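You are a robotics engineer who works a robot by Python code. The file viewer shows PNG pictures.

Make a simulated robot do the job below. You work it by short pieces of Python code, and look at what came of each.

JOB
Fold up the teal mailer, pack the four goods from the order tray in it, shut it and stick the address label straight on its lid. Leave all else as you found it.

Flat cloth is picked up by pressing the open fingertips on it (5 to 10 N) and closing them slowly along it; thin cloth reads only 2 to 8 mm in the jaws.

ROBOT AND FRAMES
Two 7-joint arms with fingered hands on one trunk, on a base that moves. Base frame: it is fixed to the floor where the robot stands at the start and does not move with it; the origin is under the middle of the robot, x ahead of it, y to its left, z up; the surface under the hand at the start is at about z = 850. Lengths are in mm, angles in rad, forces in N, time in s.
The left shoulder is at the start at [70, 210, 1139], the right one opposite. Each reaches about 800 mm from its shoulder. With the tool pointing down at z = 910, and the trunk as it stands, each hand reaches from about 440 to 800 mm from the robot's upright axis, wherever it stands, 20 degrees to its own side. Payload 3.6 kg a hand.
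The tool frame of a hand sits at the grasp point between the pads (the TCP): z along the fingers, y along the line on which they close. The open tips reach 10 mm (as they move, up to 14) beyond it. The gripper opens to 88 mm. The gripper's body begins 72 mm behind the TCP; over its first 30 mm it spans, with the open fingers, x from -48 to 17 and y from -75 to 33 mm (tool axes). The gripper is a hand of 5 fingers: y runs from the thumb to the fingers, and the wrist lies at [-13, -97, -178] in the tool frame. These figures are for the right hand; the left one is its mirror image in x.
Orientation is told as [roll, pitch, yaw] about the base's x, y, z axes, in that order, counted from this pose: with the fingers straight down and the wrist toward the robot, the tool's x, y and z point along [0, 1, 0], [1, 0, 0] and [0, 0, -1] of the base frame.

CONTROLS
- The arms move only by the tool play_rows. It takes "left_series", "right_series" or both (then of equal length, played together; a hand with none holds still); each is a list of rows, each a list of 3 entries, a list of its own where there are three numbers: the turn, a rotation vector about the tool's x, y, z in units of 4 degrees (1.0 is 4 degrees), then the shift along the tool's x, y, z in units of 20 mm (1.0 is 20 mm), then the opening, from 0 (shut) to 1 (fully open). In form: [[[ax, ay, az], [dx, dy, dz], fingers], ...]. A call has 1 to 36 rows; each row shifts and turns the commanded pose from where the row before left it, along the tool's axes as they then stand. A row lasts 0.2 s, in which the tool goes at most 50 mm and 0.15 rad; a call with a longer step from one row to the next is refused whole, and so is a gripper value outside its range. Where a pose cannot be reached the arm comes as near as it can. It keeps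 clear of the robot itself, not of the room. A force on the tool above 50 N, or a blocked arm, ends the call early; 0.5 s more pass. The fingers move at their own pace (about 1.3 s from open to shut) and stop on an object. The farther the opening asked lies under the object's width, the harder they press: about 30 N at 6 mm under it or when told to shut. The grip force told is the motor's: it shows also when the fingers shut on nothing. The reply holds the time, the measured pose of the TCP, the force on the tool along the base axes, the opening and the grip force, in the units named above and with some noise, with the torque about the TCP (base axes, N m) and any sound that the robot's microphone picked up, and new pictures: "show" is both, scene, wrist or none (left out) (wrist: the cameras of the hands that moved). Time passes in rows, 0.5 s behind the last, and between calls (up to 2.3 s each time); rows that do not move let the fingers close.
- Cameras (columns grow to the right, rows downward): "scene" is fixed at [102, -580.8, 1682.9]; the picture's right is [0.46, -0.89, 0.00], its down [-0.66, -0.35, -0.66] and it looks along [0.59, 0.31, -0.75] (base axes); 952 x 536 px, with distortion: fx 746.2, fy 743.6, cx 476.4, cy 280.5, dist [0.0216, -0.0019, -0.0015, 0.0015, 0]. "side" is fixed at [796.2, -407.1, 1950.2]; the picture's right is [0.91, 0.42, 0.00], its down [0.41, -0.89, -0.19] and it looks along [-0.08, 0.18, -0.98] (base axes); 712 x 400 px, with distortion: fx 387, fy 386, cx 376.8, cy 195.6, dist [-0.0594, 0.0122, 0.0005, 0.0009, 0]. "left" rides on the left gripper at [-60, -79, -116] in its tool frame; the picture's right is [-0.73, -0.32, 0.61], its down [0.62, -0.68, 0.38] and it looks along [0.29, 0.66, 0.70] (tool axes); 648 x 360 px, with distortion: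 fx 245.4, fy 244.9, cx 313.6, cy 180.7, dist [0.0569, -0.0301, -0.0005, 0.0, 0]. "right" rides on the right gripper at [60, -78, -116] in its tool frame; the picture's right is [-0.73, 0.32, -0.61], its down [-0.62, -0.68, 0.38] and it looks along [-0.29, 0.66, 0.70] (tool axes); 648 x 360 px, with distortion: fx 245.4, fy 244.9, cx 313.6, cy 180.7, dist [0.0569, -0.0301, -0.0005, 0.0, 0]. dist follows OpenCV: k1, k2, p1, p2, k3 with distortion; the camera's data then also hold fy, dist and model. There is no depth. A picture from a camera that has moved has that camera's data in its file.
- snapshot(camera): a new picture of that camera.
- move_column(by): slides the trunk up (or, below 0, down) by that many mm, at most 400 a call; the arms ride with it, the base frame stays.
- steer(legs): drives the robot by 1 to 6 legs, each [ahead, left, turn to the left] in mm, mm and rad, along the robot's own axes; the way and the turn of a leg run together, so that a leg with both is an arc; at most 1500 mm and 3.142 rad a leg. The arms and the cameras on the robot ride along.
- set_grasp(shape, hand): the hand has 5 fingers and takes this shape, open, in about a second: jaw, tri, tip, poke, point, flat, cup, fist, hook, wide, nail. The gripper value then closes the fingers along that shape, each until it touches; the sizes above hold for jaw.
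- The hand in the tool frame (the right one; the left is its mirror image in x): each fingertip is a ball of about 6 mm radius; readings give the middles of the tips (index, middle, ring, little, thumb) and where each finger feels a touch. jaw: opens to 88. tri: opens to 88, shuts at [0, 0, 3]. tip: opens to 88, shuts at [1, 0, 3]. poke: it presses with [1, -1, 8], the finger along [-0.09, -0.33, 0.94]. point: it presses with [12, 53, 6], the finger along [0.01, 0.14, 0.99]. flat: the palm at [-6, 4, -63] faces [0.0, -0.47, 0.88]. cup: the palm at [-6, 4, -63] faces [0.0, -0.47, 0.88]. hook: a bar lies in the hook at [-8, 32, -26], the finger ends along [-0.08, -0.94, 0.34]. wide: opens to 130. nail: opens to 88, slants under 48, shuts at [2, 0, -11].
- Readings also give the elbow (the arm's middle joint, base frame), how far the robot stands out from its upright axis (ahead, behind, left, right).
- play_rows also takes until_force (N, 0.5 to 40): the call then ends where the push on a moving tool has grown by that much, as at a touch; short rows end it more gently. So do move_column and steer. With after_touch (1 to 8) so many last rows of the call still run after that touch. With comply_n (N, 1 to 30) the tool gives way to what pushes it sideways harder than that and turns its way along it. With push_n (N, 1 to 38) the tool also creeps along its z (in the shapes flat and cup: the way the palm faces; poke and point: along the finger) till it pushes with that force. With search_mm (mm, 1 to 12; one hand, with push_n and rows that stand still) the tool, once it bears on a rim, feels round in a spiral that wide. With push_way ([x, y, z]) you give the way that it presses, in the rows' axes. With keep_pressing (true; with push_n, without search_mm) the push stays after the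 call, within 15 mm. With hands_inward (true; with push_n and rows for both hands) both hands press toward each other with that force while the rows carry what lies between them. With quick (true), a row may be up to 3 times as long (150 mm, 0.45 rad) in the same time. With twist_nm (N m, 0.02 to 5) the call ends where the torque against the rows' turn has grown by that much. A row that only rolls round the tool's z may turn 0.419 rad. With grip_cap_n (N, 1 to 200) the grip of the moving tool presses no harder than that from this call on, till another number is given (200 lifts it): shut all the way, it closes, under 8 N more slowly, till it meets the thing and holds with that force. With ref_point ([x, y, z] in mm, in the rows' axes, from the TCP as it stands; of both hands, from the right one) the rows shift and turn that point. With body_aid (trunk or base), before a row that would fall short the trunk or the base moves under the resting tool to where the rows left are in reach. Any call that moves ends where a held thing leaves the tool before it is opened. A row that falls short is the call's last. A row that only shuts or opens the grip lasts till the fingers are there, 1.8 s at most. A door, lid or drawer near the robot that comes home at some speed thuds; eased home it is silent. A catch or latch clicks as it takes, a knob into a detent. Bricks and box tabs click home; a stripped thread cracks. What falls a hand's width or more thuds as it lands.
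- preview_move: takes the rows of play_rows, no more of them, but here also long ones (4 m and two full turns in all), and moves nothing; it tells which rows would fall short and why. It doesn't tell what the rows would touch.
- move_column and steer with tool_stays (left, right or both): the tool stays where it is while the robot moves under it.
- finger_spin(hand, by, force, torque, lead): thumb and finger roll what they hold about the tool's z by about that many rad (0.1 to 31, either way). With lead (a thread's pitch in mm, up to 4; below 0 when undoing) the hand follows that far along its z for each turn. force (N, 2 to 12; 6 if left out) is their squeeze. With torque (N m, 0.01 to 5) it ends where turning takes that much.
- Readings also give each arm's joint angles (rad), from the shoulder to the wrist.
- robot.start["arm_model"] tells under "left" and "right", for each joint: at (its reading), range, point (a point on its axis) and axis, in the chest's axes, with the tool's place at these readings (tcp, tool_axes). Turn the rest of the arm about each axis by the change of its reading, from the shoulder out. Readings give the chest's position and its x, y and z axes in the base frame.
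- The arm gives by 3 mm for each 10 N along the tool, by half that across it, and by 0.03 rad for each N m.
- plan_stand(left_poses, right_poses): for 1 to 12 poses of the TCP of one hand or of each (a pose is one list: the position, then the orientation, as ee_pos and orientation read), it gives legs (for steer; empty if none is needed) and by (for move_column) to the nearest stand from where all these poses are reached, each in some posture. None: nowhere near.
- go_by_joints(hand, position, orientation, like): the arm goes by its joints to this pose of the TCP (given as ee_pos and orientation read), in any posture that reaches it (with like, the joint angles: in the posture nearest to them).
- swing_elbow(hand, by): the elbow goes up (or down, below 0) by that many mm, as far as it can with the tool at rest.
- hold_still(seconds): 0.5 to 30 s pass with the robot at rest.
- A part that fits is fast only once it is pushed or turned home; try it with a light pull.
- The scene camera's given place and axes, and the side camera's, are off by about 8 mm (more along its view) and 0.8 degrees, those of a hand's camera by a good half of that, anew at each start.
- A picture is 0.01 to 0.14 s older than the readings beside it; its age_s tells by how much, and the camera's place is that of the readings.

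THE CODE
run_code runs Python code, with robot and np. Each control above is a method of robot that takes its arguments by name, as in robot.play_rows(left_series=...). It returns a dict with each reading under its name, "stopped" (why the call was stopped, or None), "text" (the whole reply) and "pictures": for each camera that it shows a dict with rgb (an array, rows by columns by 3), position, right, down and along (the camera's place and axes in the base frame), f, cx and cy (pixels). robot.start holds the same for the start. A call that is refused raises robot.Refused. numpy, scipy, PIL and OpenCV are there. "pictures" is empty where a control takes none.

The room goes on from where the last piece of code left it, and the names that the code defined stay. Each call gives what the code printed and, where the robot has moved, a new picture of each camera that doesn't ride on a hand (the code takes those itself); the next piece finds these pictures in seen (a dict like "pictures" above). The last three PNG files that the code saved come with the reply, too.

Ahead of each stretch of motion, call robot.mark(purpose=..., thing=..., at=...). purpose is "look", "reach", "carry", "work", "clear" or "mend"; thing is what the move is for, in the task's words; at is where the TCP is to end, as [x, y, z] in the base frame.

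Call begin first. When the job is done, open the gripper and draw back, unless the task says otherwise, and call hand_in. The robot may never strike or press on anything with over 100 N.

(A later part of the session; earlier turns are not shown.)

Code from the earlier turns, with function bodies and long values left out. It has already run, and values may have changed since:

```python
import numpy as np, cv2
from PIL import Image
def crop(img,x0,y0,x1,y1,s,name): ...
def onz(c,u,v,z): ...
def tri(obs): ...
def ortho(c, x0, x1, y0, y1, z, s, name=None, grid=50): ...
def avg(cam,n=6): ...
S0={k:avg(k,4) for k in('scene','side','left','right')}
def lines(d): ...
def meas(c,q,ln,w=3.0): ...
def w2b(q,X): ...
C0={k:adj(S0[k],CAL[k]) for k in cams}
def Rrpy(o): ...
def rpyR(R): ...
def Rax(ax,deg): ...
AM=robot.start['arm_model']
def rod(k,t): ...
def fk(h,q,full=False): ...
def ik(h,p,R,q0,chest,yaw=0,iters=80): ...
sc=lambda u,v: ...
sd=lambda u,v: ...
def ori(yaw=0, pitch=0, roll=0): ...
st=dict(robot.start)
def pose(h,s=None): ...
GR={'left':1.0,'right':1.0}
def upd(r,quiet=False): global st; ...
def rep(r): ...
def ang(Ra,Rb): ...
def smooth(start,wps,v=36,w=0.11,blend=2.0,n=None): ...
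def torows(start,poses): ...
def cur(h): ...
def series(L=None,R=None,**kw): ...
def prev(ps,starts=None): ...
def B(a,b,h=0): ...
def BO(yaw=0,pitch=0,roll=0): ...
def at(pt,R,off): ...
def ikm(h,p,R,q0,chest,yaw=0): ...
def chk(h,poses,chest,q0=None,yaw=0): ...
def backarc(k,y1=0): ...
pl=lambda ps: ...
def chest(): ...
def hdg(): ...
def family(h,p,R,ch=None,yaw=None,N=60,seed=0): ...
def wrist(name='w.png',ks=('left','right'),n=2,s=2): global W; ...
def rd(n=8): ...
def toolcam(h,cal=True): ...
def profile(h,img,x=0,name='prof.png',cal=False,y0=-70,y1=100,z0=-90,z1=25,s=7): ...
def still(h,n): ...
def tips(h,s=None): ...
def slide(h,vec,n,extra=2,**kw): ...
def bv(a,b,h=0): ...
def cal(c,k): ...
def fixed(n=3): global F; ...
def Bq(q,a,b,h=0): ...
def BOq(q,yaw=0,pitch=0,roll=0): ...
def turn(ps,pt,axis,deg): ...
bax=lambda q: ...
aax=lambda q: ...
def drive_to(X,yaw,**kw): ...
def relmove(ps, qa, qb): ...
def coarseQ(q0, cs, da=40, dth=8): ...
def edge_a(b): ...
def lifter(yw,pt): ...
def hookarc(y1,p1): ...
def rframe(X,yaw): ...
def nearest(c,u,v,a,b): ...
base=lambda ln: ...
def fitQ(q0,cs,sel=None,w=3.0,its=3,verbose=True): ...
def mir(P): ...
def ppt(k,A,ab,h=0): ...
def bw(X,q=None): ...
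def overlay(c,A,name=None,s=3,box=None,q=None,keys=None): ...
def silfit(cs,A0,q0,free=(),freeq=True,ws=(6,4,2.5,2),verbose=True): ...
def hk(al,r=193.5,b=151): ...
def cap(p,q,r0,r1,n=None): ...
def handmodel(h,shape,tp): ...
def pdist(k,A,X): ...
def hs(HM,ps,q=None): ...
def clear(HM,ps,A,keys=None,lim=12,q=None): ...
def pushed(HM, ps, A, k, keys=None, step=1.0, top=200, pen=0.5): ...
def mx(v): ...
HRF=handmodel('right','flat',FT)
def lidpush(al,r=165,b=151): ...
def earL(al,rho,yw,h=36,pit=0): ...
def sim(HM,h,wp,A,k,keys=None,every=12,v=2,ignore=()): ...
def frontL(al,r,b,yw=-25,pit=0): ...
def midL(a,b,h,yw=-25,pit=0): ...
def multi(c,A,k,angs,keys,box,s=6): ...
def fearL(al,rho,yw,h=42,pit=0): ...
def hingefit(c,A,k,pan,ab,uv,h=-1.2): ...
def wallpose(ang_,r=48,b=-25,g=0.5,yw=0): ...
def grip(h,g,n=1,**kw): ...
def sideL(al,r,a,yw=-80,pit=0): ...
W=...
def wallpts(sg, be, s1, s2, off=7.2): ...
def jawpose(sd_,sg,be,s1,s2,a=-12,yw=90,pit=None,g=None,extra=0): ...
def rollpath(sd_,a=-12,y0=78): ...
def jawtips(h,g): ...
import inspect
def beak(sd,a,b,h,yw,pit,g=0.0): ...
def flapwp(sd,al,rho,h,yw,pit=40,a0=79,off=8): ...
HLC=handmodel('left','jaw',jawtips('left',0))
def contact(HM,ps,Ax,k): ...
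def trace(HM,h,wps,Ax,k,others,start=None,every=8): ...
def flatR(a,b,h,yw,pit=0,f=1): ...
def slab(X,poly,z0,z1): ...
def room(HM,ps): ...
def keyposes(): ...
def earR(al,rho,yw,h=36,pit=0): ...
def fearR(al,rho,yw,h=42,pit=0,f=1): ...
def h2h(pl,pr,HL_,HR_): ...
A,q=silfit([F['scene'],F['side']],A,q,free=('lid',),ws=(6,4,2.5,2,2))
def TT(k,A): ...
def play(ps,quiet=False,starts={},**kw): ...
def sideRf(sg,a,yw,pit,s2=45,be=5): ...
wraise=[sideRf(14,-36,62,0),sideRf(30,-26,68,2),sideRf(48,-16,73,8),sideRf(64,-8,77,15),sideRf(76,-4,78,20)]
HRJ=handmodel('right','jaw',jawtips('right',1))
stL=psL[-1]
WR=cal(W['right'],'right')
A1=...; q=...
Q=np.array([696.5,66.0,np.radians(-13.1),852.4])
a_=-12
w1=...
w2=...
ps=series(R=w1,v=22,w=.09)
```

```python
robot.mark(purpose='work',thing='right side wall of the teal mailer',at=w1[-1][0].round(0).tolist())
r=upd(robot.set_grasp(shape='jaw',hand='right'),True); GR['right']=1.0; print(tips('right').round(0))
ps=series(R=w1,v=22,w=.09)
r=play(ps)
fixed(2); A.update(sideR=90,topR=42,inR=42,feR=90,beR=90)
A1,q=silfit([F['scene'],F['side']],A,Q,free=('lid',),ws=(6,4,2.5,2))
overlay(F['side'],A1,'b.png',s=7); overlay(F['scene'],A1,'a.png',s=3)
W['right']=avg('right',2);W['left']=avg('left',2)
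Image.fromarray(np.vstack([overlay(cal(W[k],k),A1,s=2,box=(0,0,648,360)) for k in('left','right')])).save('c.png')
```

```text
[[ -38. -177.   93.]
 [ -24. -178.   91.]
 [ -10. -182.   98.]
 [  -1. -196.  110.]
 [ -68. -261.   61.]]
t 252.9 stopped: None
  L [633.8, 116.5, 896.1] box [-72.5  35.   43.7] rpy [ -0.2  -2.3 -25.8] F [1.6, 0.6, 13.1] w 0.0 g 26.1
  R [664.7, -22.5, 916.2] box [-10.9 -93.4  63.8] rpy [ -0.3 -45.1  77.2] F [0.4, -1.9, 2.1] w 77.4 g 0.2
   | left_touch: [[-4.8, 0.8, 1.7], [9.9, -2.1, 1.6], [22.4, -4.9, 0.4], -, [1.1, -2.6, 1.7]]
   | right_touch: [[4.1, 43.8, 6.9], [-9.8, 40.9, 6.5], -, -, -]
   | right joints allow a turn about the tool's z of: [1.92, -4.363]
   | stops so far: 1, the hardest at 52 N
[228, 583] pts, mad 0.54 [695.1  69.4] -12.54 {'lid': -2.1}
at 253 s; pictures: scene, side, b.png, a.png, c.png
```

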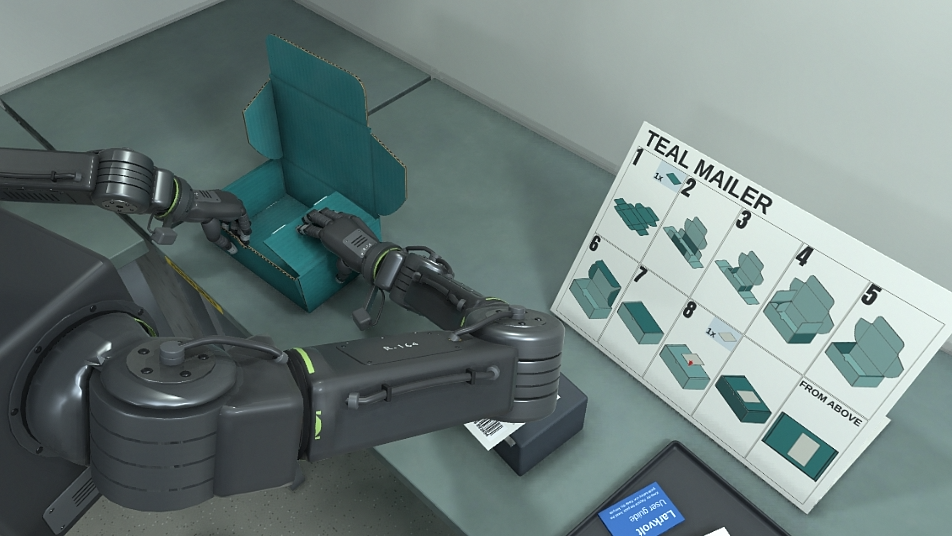

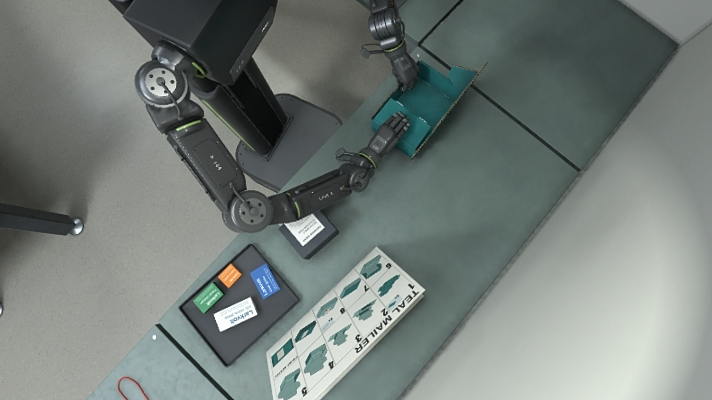

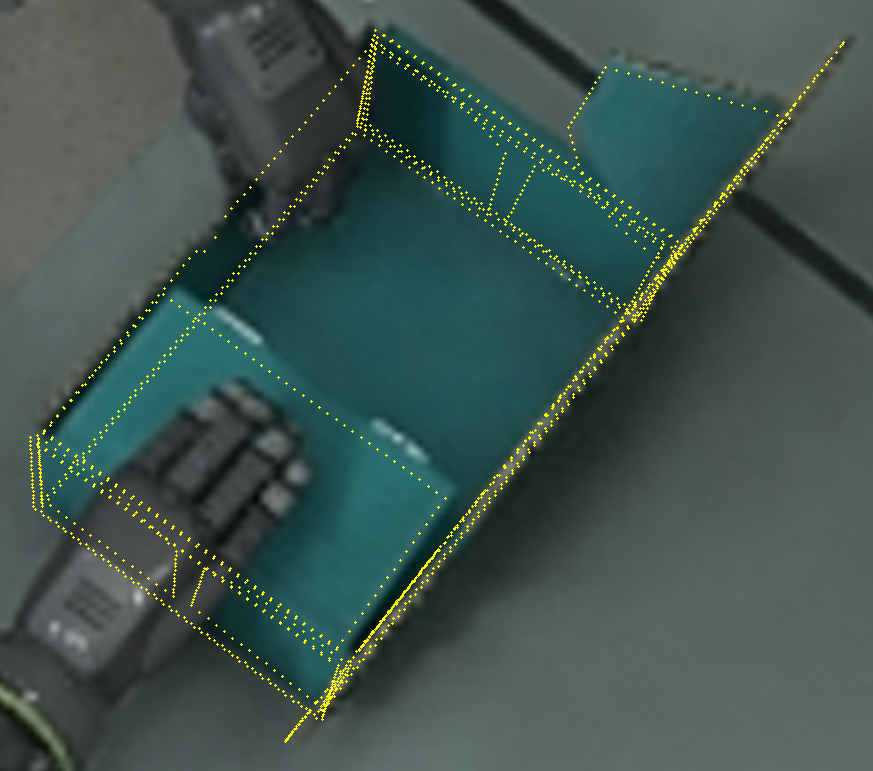

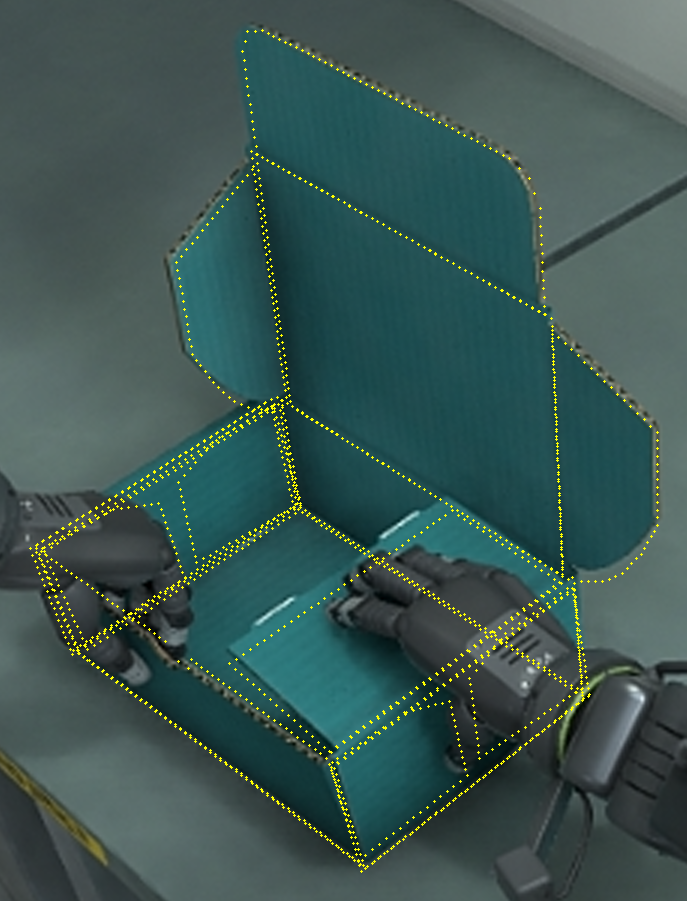

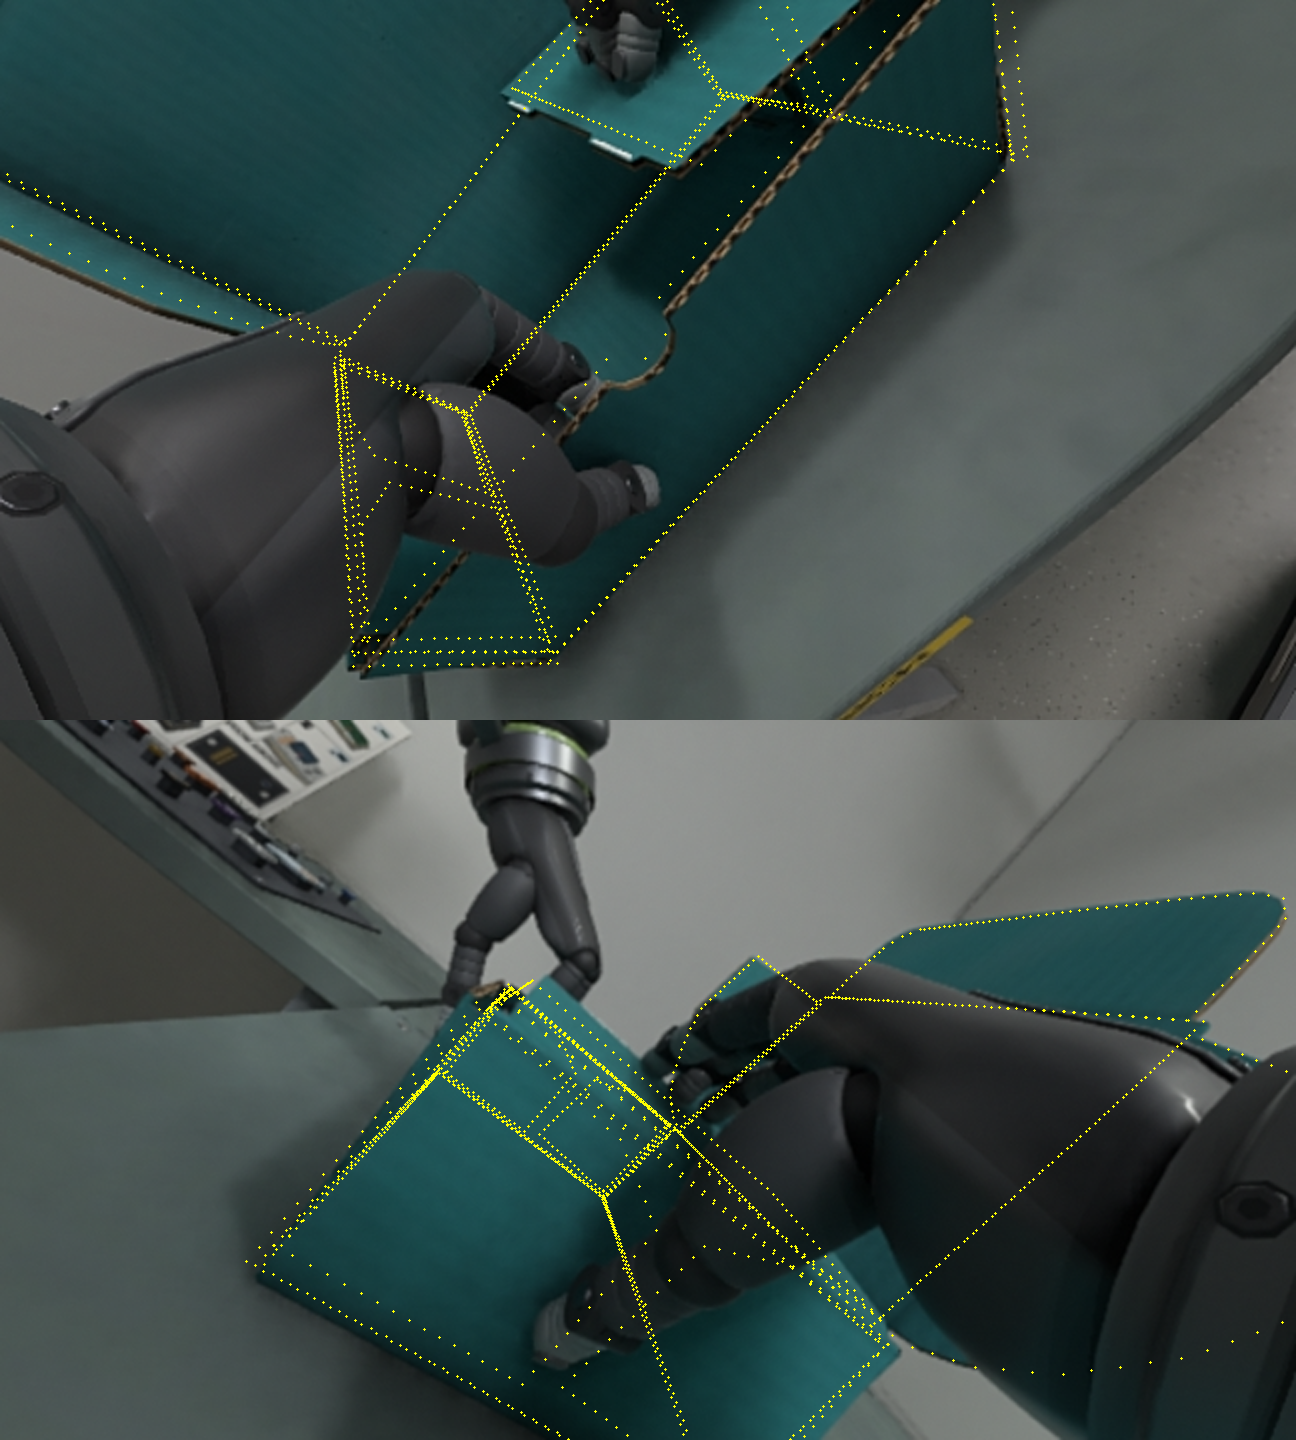

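```python
Q[:2]+=bv(0,1.5)[:2]
w2=[jawpose('R',90,be,s1,s2,a_) for be,s1,s2 in((100,40,50),(115,36,48),(130,35,46),(145,36,44),(160,39,43),(172,42,42))]
fin=(B(-12,-114.0,35.5),BO(90,0),0.0)
ps=series(R=w2+[fin+(2,)],v=12,w=.09,n=20); ps['right']+=[ps['right'][-1]]*8
r=prev(ps)
if 'every row' in r['text']:
    robot.mark(purpose='work',thing='inner panel and tabs of the right side wall',at=fin[0].round(0).tolist())
    r=play(ps,grip_cap_n=30)
    print(tips('right').round(1))
    fixed(2); A.update(topR=90,inR=90)
    overlay(F['scene'],A,'a.png',s=3)
    wrist('c.png')
```

```text
preview: every row is in reach
right fingertips at the last pose, as now bent (base frame): [[663.0, 5.0, 884.0], [677.0, 1.0, 884.0], [691.0, -1.0, 887.0], [703.0, -6.0, 901.0], [647.0, -86.0, 886.0]]
t 259.1 stopped: None
  L [633.5, 117.0, 895.8] box [-72.9  33.9  43.4] rpy [ -0.2  -2.3 -25.7] F [0.1, 3.4, 12.3] w 0.0 g 26.2
  R [657.9, -42.4, 887.0] box [ -13.  -115.8   34.6] rpy [-0.1  0.  76.9] F [0.8, -5.5, -1.1] w 14.9 g 26.6
   | left_mean force: [0.89, -1.62, 12.48]
   | left_touch: [[-4.7, 2.7, 2.4], [7.2, -0.6, 3.0], [22.0, -5.0, -0.6], -, [-0.1, -3.6, 2.1]]
   | right_mean force: [0.49, 3.78, 0.99]
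   | right_touch: [[6.2, 5.9, 1.8], [-9.0, 6.2, 2.1], -, -, [1.2, -3.0, 0.4]]
   | right joints allow a turn about the tool's z of: [2.967, -1.396]
   | stops so far: 1, the hardest at 52 N
[[ -18.8 -106.2   32.8]
 [  -3.7 -104.7   32.8]
 [  10.4 -101.8   35.5]
 [  23.  -103.    44.9]
 [ -14.3 -122.5   35. ]]
at 259 s; pictures: scene, side, a.png, c.png
```

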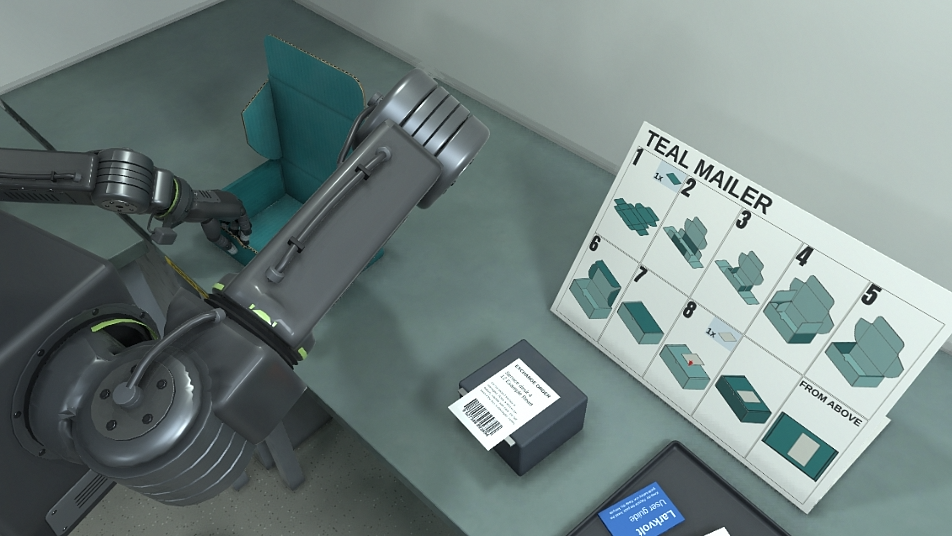

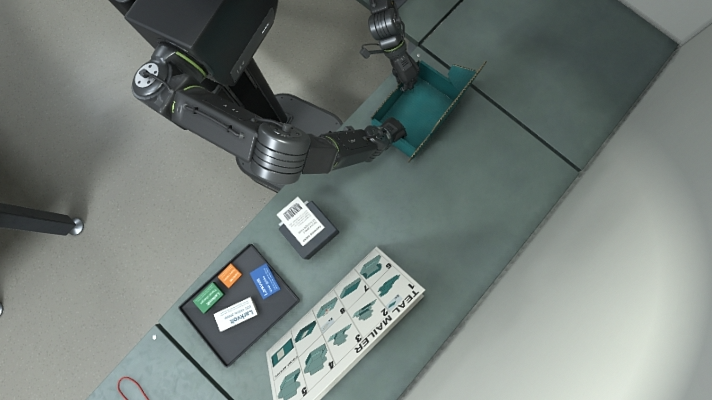

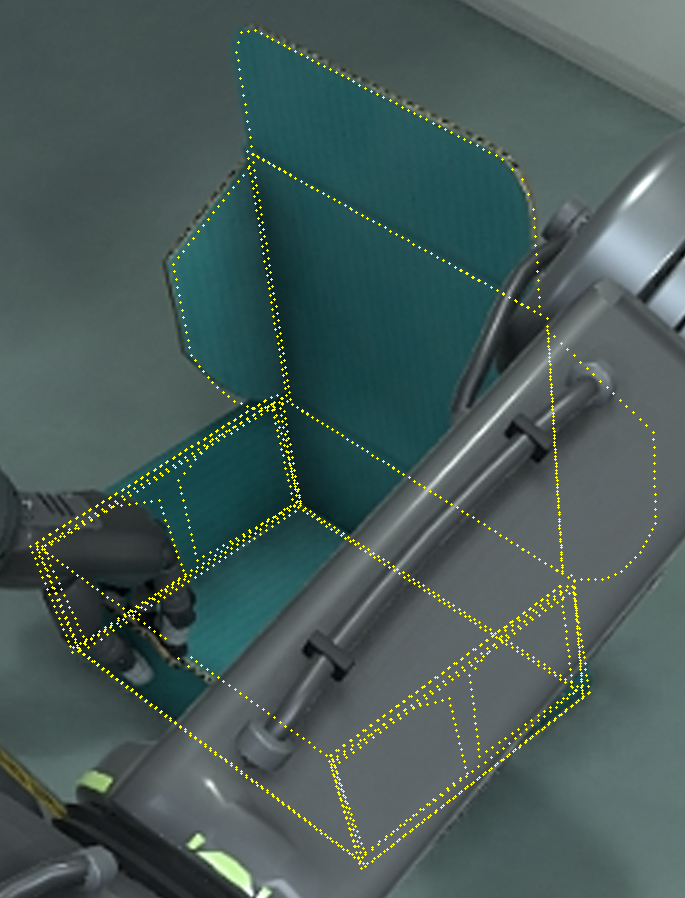

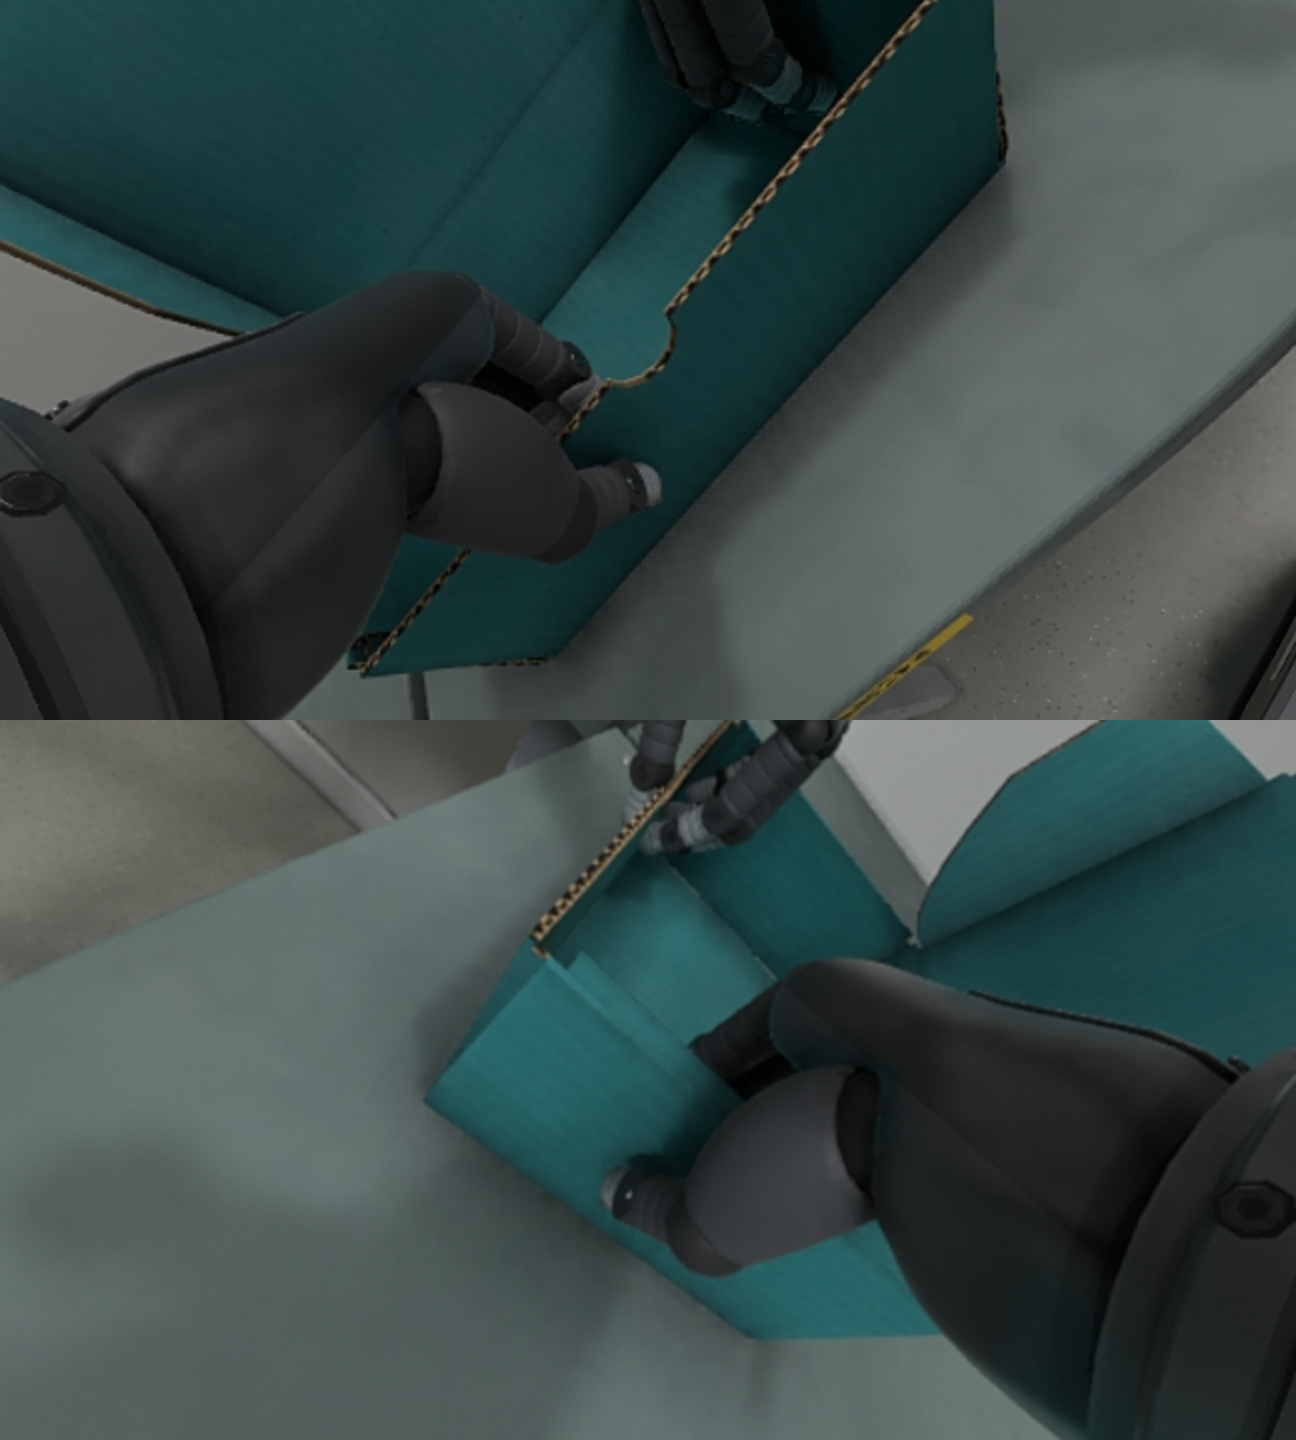

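```python
fixed(8)
crop(F['side']['rgb'],170,235,310,375,8,'a.png')
crop(F['scene']['rgb'],540,420,820,536,5,'b.png')
print(C0.keys() if isinstance(C0,dict) else type(C0), type(S0))
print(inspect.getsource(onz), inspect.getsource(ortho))
```

```text
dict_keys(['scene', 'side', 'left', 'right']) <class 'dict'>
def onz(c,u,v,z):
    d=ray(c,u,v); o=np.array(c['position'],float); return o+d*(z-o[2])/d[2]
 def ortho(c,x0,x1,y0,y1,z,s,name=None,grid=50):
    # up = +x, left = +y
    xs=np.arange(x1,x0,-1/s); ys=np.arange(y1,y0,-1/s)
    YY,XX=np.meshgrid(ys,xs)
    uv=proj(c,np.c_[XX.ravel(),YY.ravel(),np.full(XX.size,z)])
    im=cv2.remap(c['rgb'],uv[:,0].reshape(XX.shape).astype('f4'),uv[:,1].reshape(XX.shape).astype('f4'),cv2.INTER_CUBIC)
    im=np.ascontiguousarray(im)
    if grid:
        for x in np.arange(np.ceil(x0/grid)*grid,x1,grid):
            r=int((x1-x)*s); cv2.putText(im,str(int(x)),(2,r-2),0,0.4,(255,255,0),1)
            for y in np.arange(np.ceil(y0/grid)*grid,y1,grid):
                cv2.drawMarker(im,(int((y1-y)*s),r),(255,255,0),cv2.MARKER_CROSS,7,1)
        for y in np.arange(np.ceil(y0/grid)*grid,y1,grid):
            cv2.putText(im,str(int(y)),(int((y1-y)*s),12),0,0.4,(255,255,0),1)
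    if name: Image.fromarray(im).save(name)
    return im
at 259 s; pictures: a.png, b.png
```

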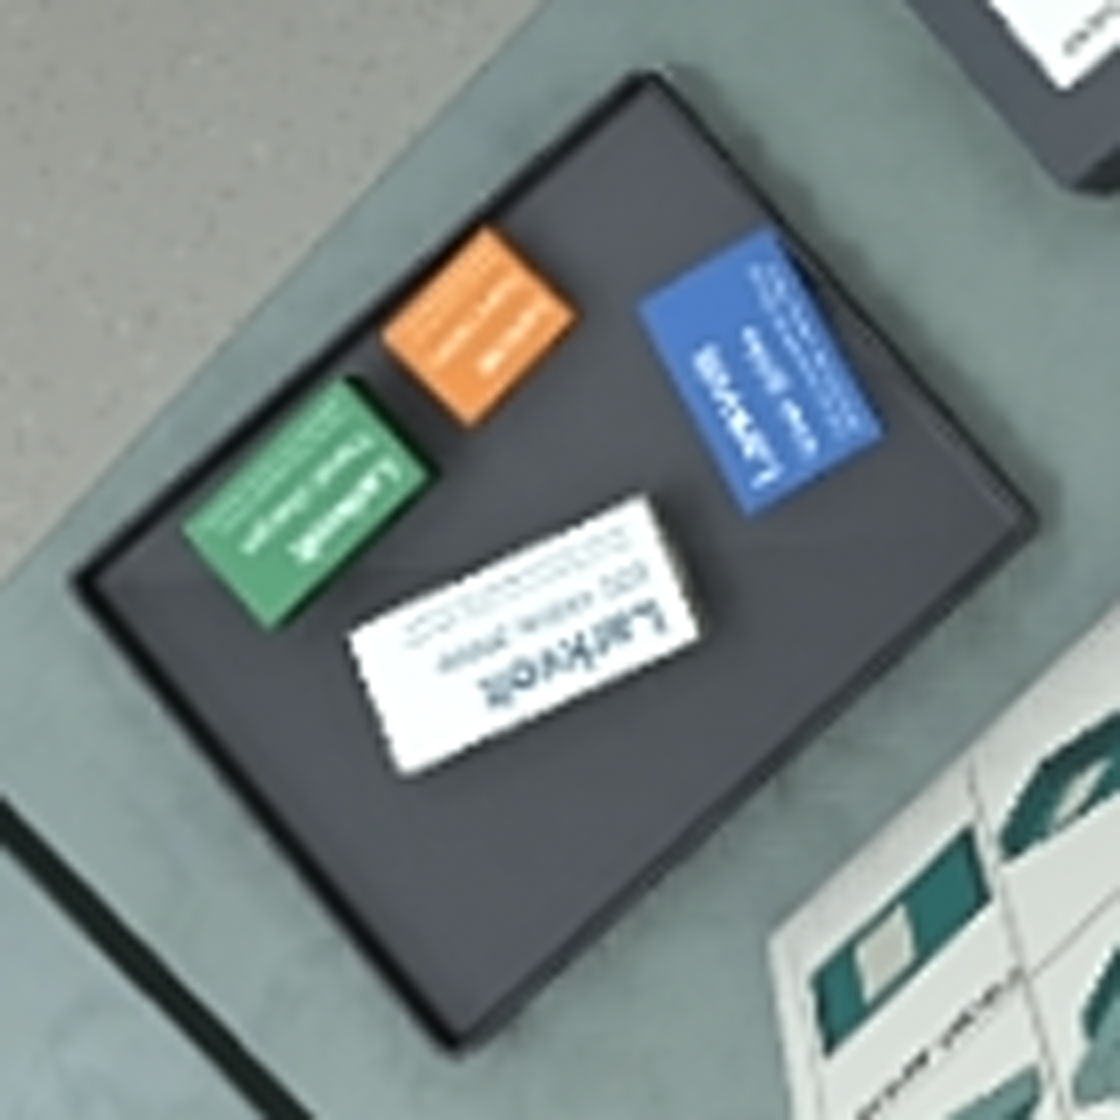

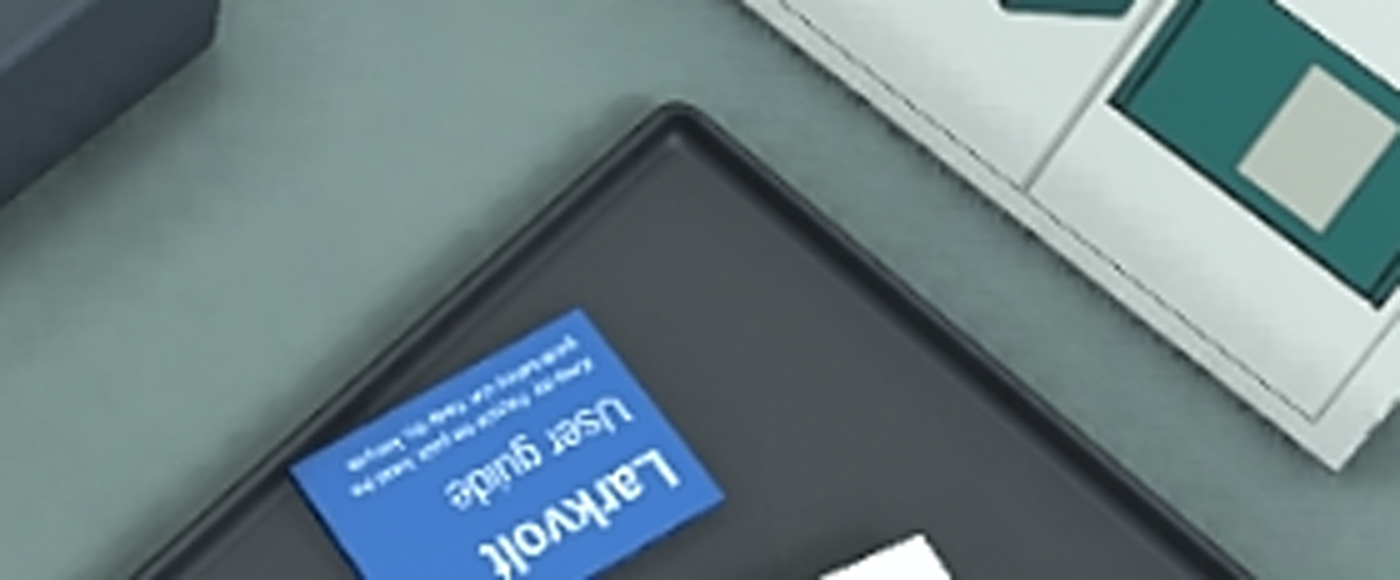

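```python
sd_=lambda X,Y:(F['side'],170+X/8-.5,235+Y/8-.5); sc_=lambda X,Y:(F['scene'],540+X/5-.5,420+Y/5-.5)
for n,a,b in(('guide NL',(768,225),(289,466)),('guide FL',(886,437),(580,309)),('guide FR',(750,522),(726,496)),('white FL',(701,636),(921,535)),('tray FL',(1040,518),(677,103))):
    X,e=tri([sd_(*a),sc_(*b)]); print(n,X.round(1),e)
GC={'guide':[(768,225),(637,305),(750,522),(886,437)],'white':[(643,492),(347,634),(403,779),(701,636)],'orange':[(487,224),(380,336),(470,430),(579,316)],'green':[(342,375),(180,526),(269,632),(431,473)],'tray':[(648,68),(70,580),(456,1057),(1042,518)]}
for k,z in(('guide',862),('white',885),('orange',875),('green',885),('tray',862)):
    P_=np.array([onz(*sd_(*c),z) for c in GC[k]]); d=np.roll(P_,-1,0)-P_
    print(k,P_[:,:2].round(0).tolist(),'c',P_.mean(0).round(1),'len',np.linalg.norm(d,axis=1).round(1),'dir',np.degrees(np.arctan2(d[:,1],d[:,0])).round(1))
im=C0['right']['rgb']; Image.fromarray(cv2.resize(im,None,fx=2,fy=2,interpolation=cv2.INTER_CUBIC)).save('a.png')
```

```text
guide NL [ 498.2 -517.3  859.9] [array([-0.,  0.]), array([-0.1,  0. ])]
guide FL [ 569.2 -564.7  856.5] [array([-0.,  0.]), array([-0.1,  0. ])]
guide FR [ 539.4 -610.3  856.6] [array([ 0.1, -0.2]), array([0.6, 0.2])]
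white FL [ 544.6 -650.6  867.5] [array([-0.1,  0.2]), array([-0.5, -0. ])]
tray FL [ 631.3 -567.   860.3] [array([-0.2,  0.5]), array([-1.3, -0.2])]
guide [[499.0, -517.0], [470.0, -562.0], [541.0, -610.0], [570.0, -564.0]] c [ 519.9 -563.1  862. ] len [53.1 85.9 54.8 85.5] dir [-123.   -34.3   57.3  146.8]
white [[508.0, -613.0], [439.0, -698.0], [479.0, -732.0], [549.0, -646.0]] c [ 493.6 -672.2  885. ] len [110.4  52.2 110.3  52.3] dir [-129.1  -39.5   50.9  140.3]
orange [[413.0, -558.0], [397.0, -608.0], [441.0, -622.0], [457.0, -572.0]] c [ 426.9 -590.1  875. ] len [52.5 46.4 53.1 46.6] dir [-107.3  -18.    72.5  162.8]
green [[395.0, -624.0], [369.0, -693.0], [414.0, -710.0], [439.0, -639.0]] c [ 404.2 -666.2  885. ] len [73.8 48.4 75.1 46.6] dir [-110.9  -20.8   70.5  160.8]
tray [[434.0, -487.0], [333.0, -732.0], [532.0, -811.0], [632.0, -565.0]] c [ 482.8 -648.6  862. ] len [265.2 214.1 265.4 213. ] dir [-112.3  -21.6   67.9  158.4]
at 259 s; pictures: a.png
```

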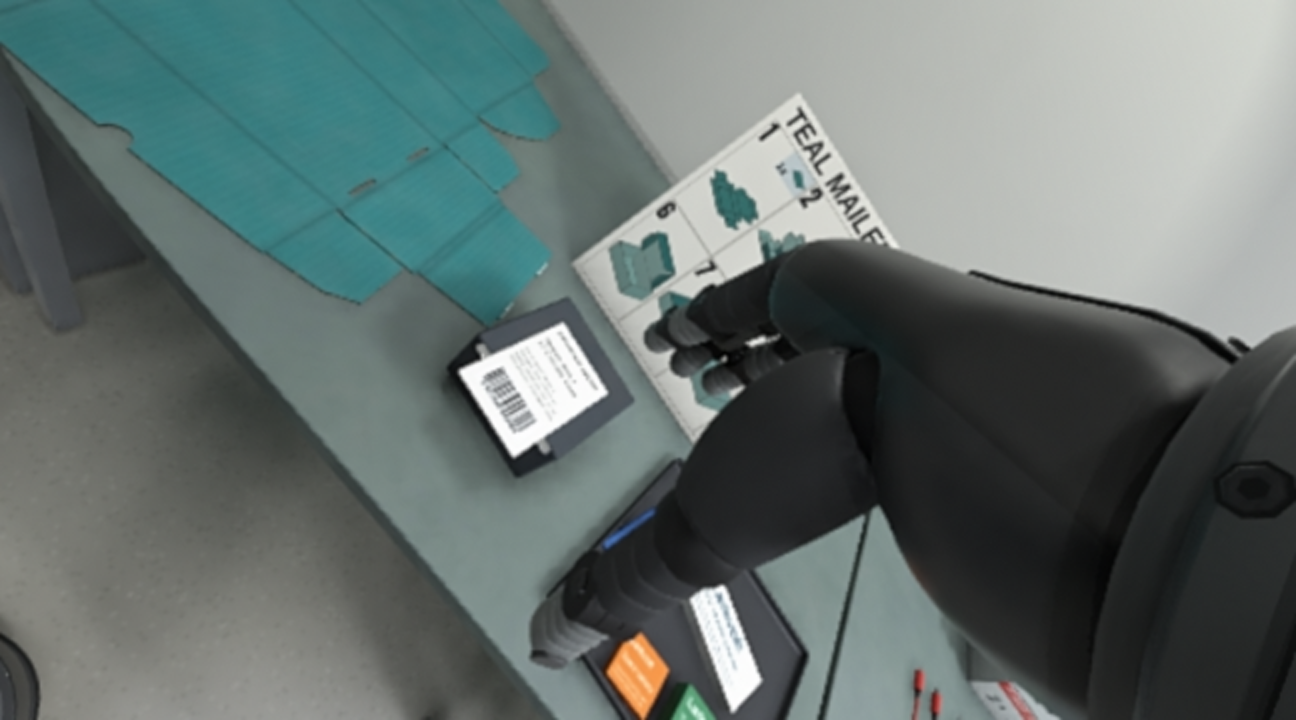

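```python
G={'white':(np.array([488.5,-676.5,863]),-39.5),'green':(np.array([402.5,-667,870]),-20.5),'guide':(np.array([518,-564,861]),-34),'orange':(np.array([426,-590,867]),-18)}
for k,(p,yw) in G.items():
    print(k,[chk('right',[(p+[0,0,dz],ori(yw,pit)) for dz in(0,60,130)],chest(),yaw=hdg()) for pit in(0,10)])
for b in(35,-57):
    print('place',b,[chk('right',[(B(0,b,h),BO(yw,0)) for h in(12,60,130)],chest(),yaw=hdg()) for yw in(0,15)])
lab=np.array([503,-352,925.])
print('label',[chk('right',[(lab+[0,0,dz],ori(yw,pit)) for dz in(0,60)],chest(),yaw=hdg()) for yw,pit in((-23,60),(-23,75),(-23,90),(20,75))])
p,R=pose('right')
for nm,w in(('white',[(p+[0,0,90],R,.4),(np.array([560,-330,1010.]),ori(20,0),.6),(G['white'][0]+[0,0,90],ori(-39.5,0),.8),(G['white'][0],ori(-39.5,0),.8)]),):
    r=robot.preview_move(right_series=torows(cur('right'),w)); print(r['text'][:600])
```

```text
white ['0.36 0.69 0.60', '0.19 0.64 0.55']
green ['0.50 0.47 0.34', '0.28 0.43 0.32']
guide ['0.45 0.45 0.36', '0.49 0.38 0.27']
orange ['0.33 0.44 0.33', '0.19 0.39 0.29']
place 35 ['0.07 0.10 0.11', '0.16 0.21 0.19']
place -57 ['0.16 0.15 0.18', '0.29 0.22 0.22']
label ['0.23 0.09', '0.19 0.29', '0.07 0.17', '0.03 0.01']
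right hand would fall short: row 2, 3, 4 (row 2: joint 3, 7 at its end (1 is at the shoulder); short by 240.0 mm and 0.785 rad; another posture of the arm reaches the last pose; with body_aid the robot looks for a place from which the rows are in reach)
right fingertips at the last pose, as now bent (base frame): [[497.0, -680.0, 863.0], [491.0, -689.0, 862.0], [483.0, -701.0, 866.0], [475.0, -711.0, 875.0], [484.0, -671.0, 865.0]]
at 259 s; pictures: scene, side
```

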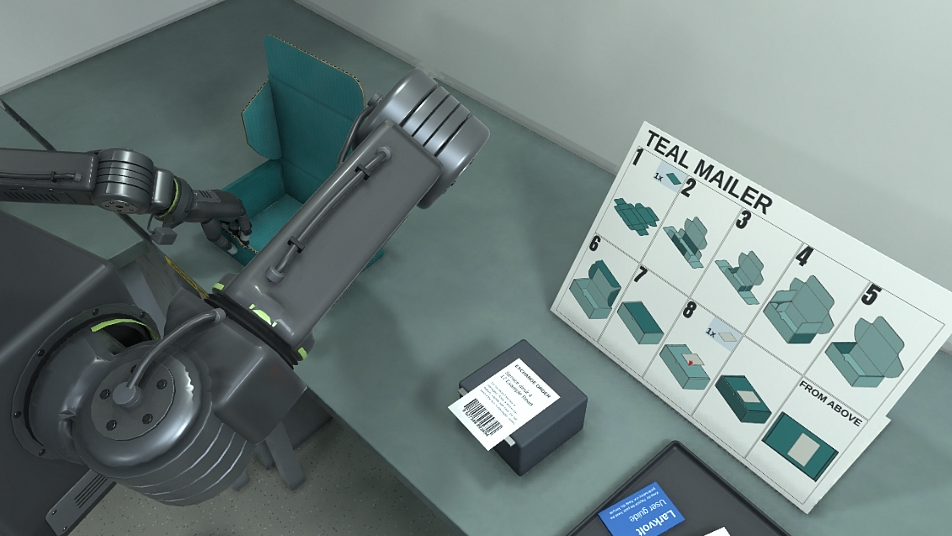

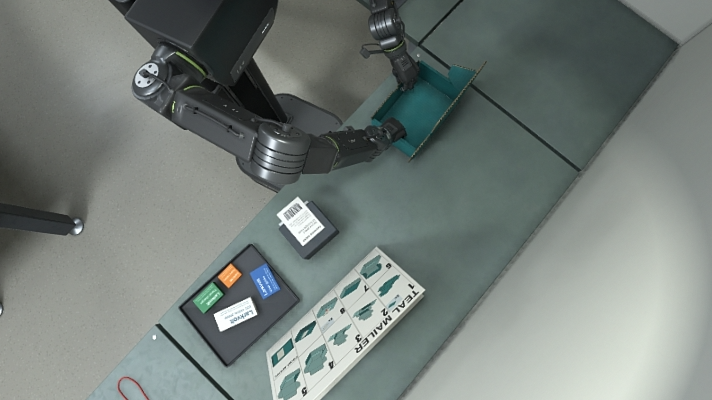

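```python
print(st['right_joint angles'],st['right_elbow'],np.array(AM['right']['range']).round(2).tolist(),chest())
p,R=pose('right')
def pv(w,h='right',start=None,**kw):
    ps_=smooth(start or cur(h),w,**kw); k=max(1,int(np.ceil(len(ps_)/36))); ps_=ps_[k-1::k]
    r=robot.preview_move(**{h+'_series':torows(start or cur(h),ps_)}); print(len(ps_),r['text'].split('\n')[0][:330]); return r
for mid in ([(B(-15,-135,100),BO(80,10),.4),(np.array([640,-260,985.]),ori(35,15),.6),(np.array([600,-480,975.]),ori(-10,8),.8)],
            [(B(-15,-135,100),BO(80,15),.4),(np.array([660,-280,985.]),ori(35,20),.6),(np.array([620,-500,965.]),ori(-15,10),.8)],
            [(B(-15,-135,100),BO(80,15),.4),(np.array([640,-260,975.]),ori(40,20),.6),(np.array([590,-480,965.]),ori(0,15),.8)]):
    w=[(p+[0,0,45],R,.4)]+mid+[(G['white'][0]+[0,0,70],ori(-39.5,0),.8),(G['white'][0],ori(-39.5,0),.8)]
    pv(w)
```

```text
[1.817, 0.126, -2.571, 1.595, 0.379, 0.136, 1.389] [539.5, -291.9, 1293.6] [[-1.15, 2.97], [-0.4, 2.57], [-2.57, 2.57], [0.03, 2.51], [-2.86, 2.86], [-1.41, 1.41], [-3.0, 3.0]] [ 176.8  -46.2 1242.3]
28 every row is in reach
30 every row is in reach
28 every row is in reach
at 259 s; pictures: scene, side
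```

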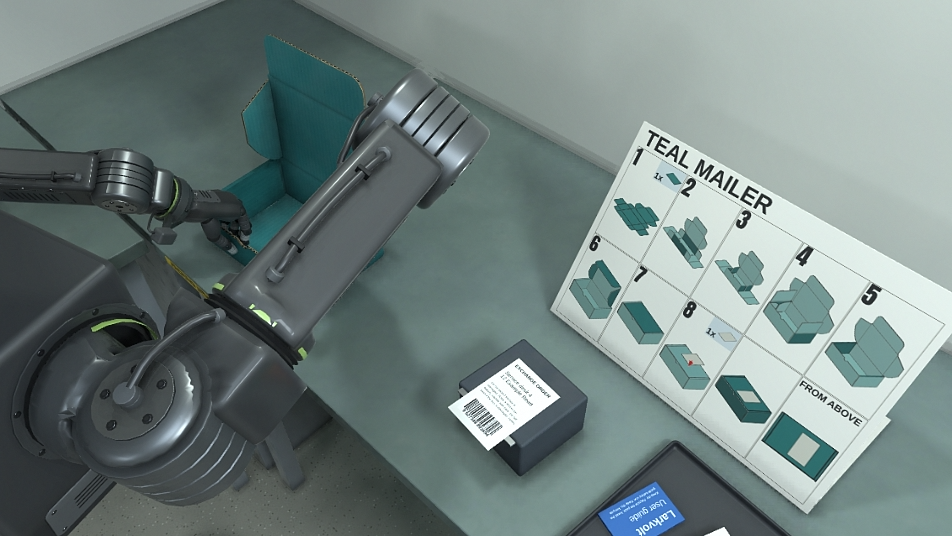

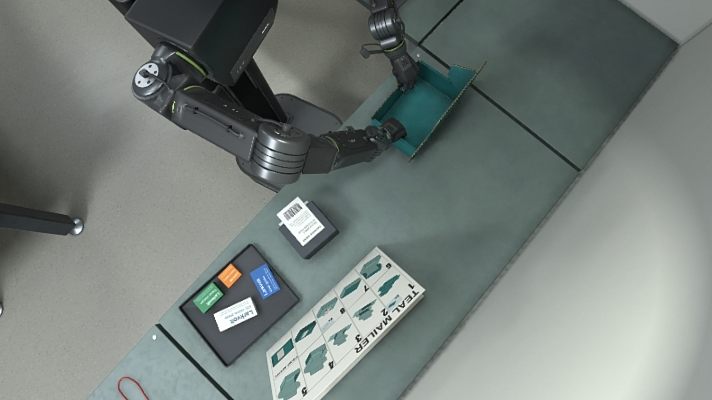

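```python
gb=0.1
HRB=handmodel('right','jaw',jawtips('right',gb))
def beakR(a,b,h,yw,pit): 
    R=BO(yw,pit); return (at(B(a,-b,h),R,[5,6+43*gb,3]),R,gb)
p,R=pose('right')
wo=[(p,R,0.33),(B(-10,-117,70),BO(90,5),0.33),(B(-2,-132,106),BO(86,16),0.3)]
yw,pit=64,50
wa=[beakR(30,192,108,76,32),beakR(62,196,102,68,46),beakR(94,184,98,yw,pit),beakR(110,148,98,yw,pit)]
wb=[beakR(a,b,h,y,pt) for a,b,h,y,pt in((92,143,100,yw,50),(72,143,112,yw,50),(54,140,126,62,48),(40,126,138,58,44),(35,108,142,54,42),(36,98,143,52,40))]
A.update(back=86,lid=-2)
for lid in(-2,6): trace(HRB,'right',wo[1:]+wa+wb,{**A,'lid':lid},'flR',['lid','topR','sideR','back','inR'],start=wo[1],every=12)
print([room(HRB,w)['label'][1] for w in wa+wb],[room(HRB,w)['disp'][1] for w in wa+wb])
print(chk('right',wo+wa+wb,chest(),yaw=hdg()))
r=pv(wo+wa+wb)
```

```text
120 [ 105. -172.   92.] 0.0 ('index', array([  95., -180.,  141.]), 0.8)
    132 [ 102. -156.   93.] 8.0 ('index', array([  89., -171.,  148.]), -0.5)
    144 [  80. -153.  101.] 28.0 ('index', array([  67., -168.,  157.]), -0.1)
    156 [  61. -151.  115.] 47.0 ('index', array([  59., -144.,  139.]), 0.0)
    168 [  44. -142.  129.] 68.0 ('index', array([  44., -132.,  143.]), -0.5)
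    180 [  35. -122.  136.] 92.0 ('index', array([  36., -112.,  146.]), -0.2)
  final 107.0 {'topR': ('middle', -5.8, 6), 'sideR': ('middle', 0.7, 7), 'inR': ('middle', -5.8, 6)}
    132 [ 102. -156.   93.] 1.0 ('palm', array([  84., -186.,  148.]), -0.2)
    144 [  80. -153.  101.] 19.0 ('index', array([  67., -168.,  157.]), 0.3)
    156 [  61. -151.  115.] 39.0 ('index', array([  60., -141.,  121.]), -0.3)
    168 [  44. -142.  129.] 64.0 ('index', array([  45., -131.,  134.]), -0.1)
    180 [  35. -122.  136.] 93.0 ('index', array([  36., -112.,  146.]), 0.2)
  final 114.0 {'topR': ('middle', -5.8, 6), 'sideR': ('middle', 0.7, 7), 'inR': ('middle', -5.8, 6)}
[80, 25, 19, 49, 52, 56, 72, 103, 128, 144] [79, 23, 11, 35, 38, 44, 62, 94, 120, 136]
0.03 0.12 0.29 0.73 0.85 0.98 1.05 1.00 0.88 0.73 0.60 0.56 0.56
19 every row is in reach
at 259 s; pictures: scene, side
```

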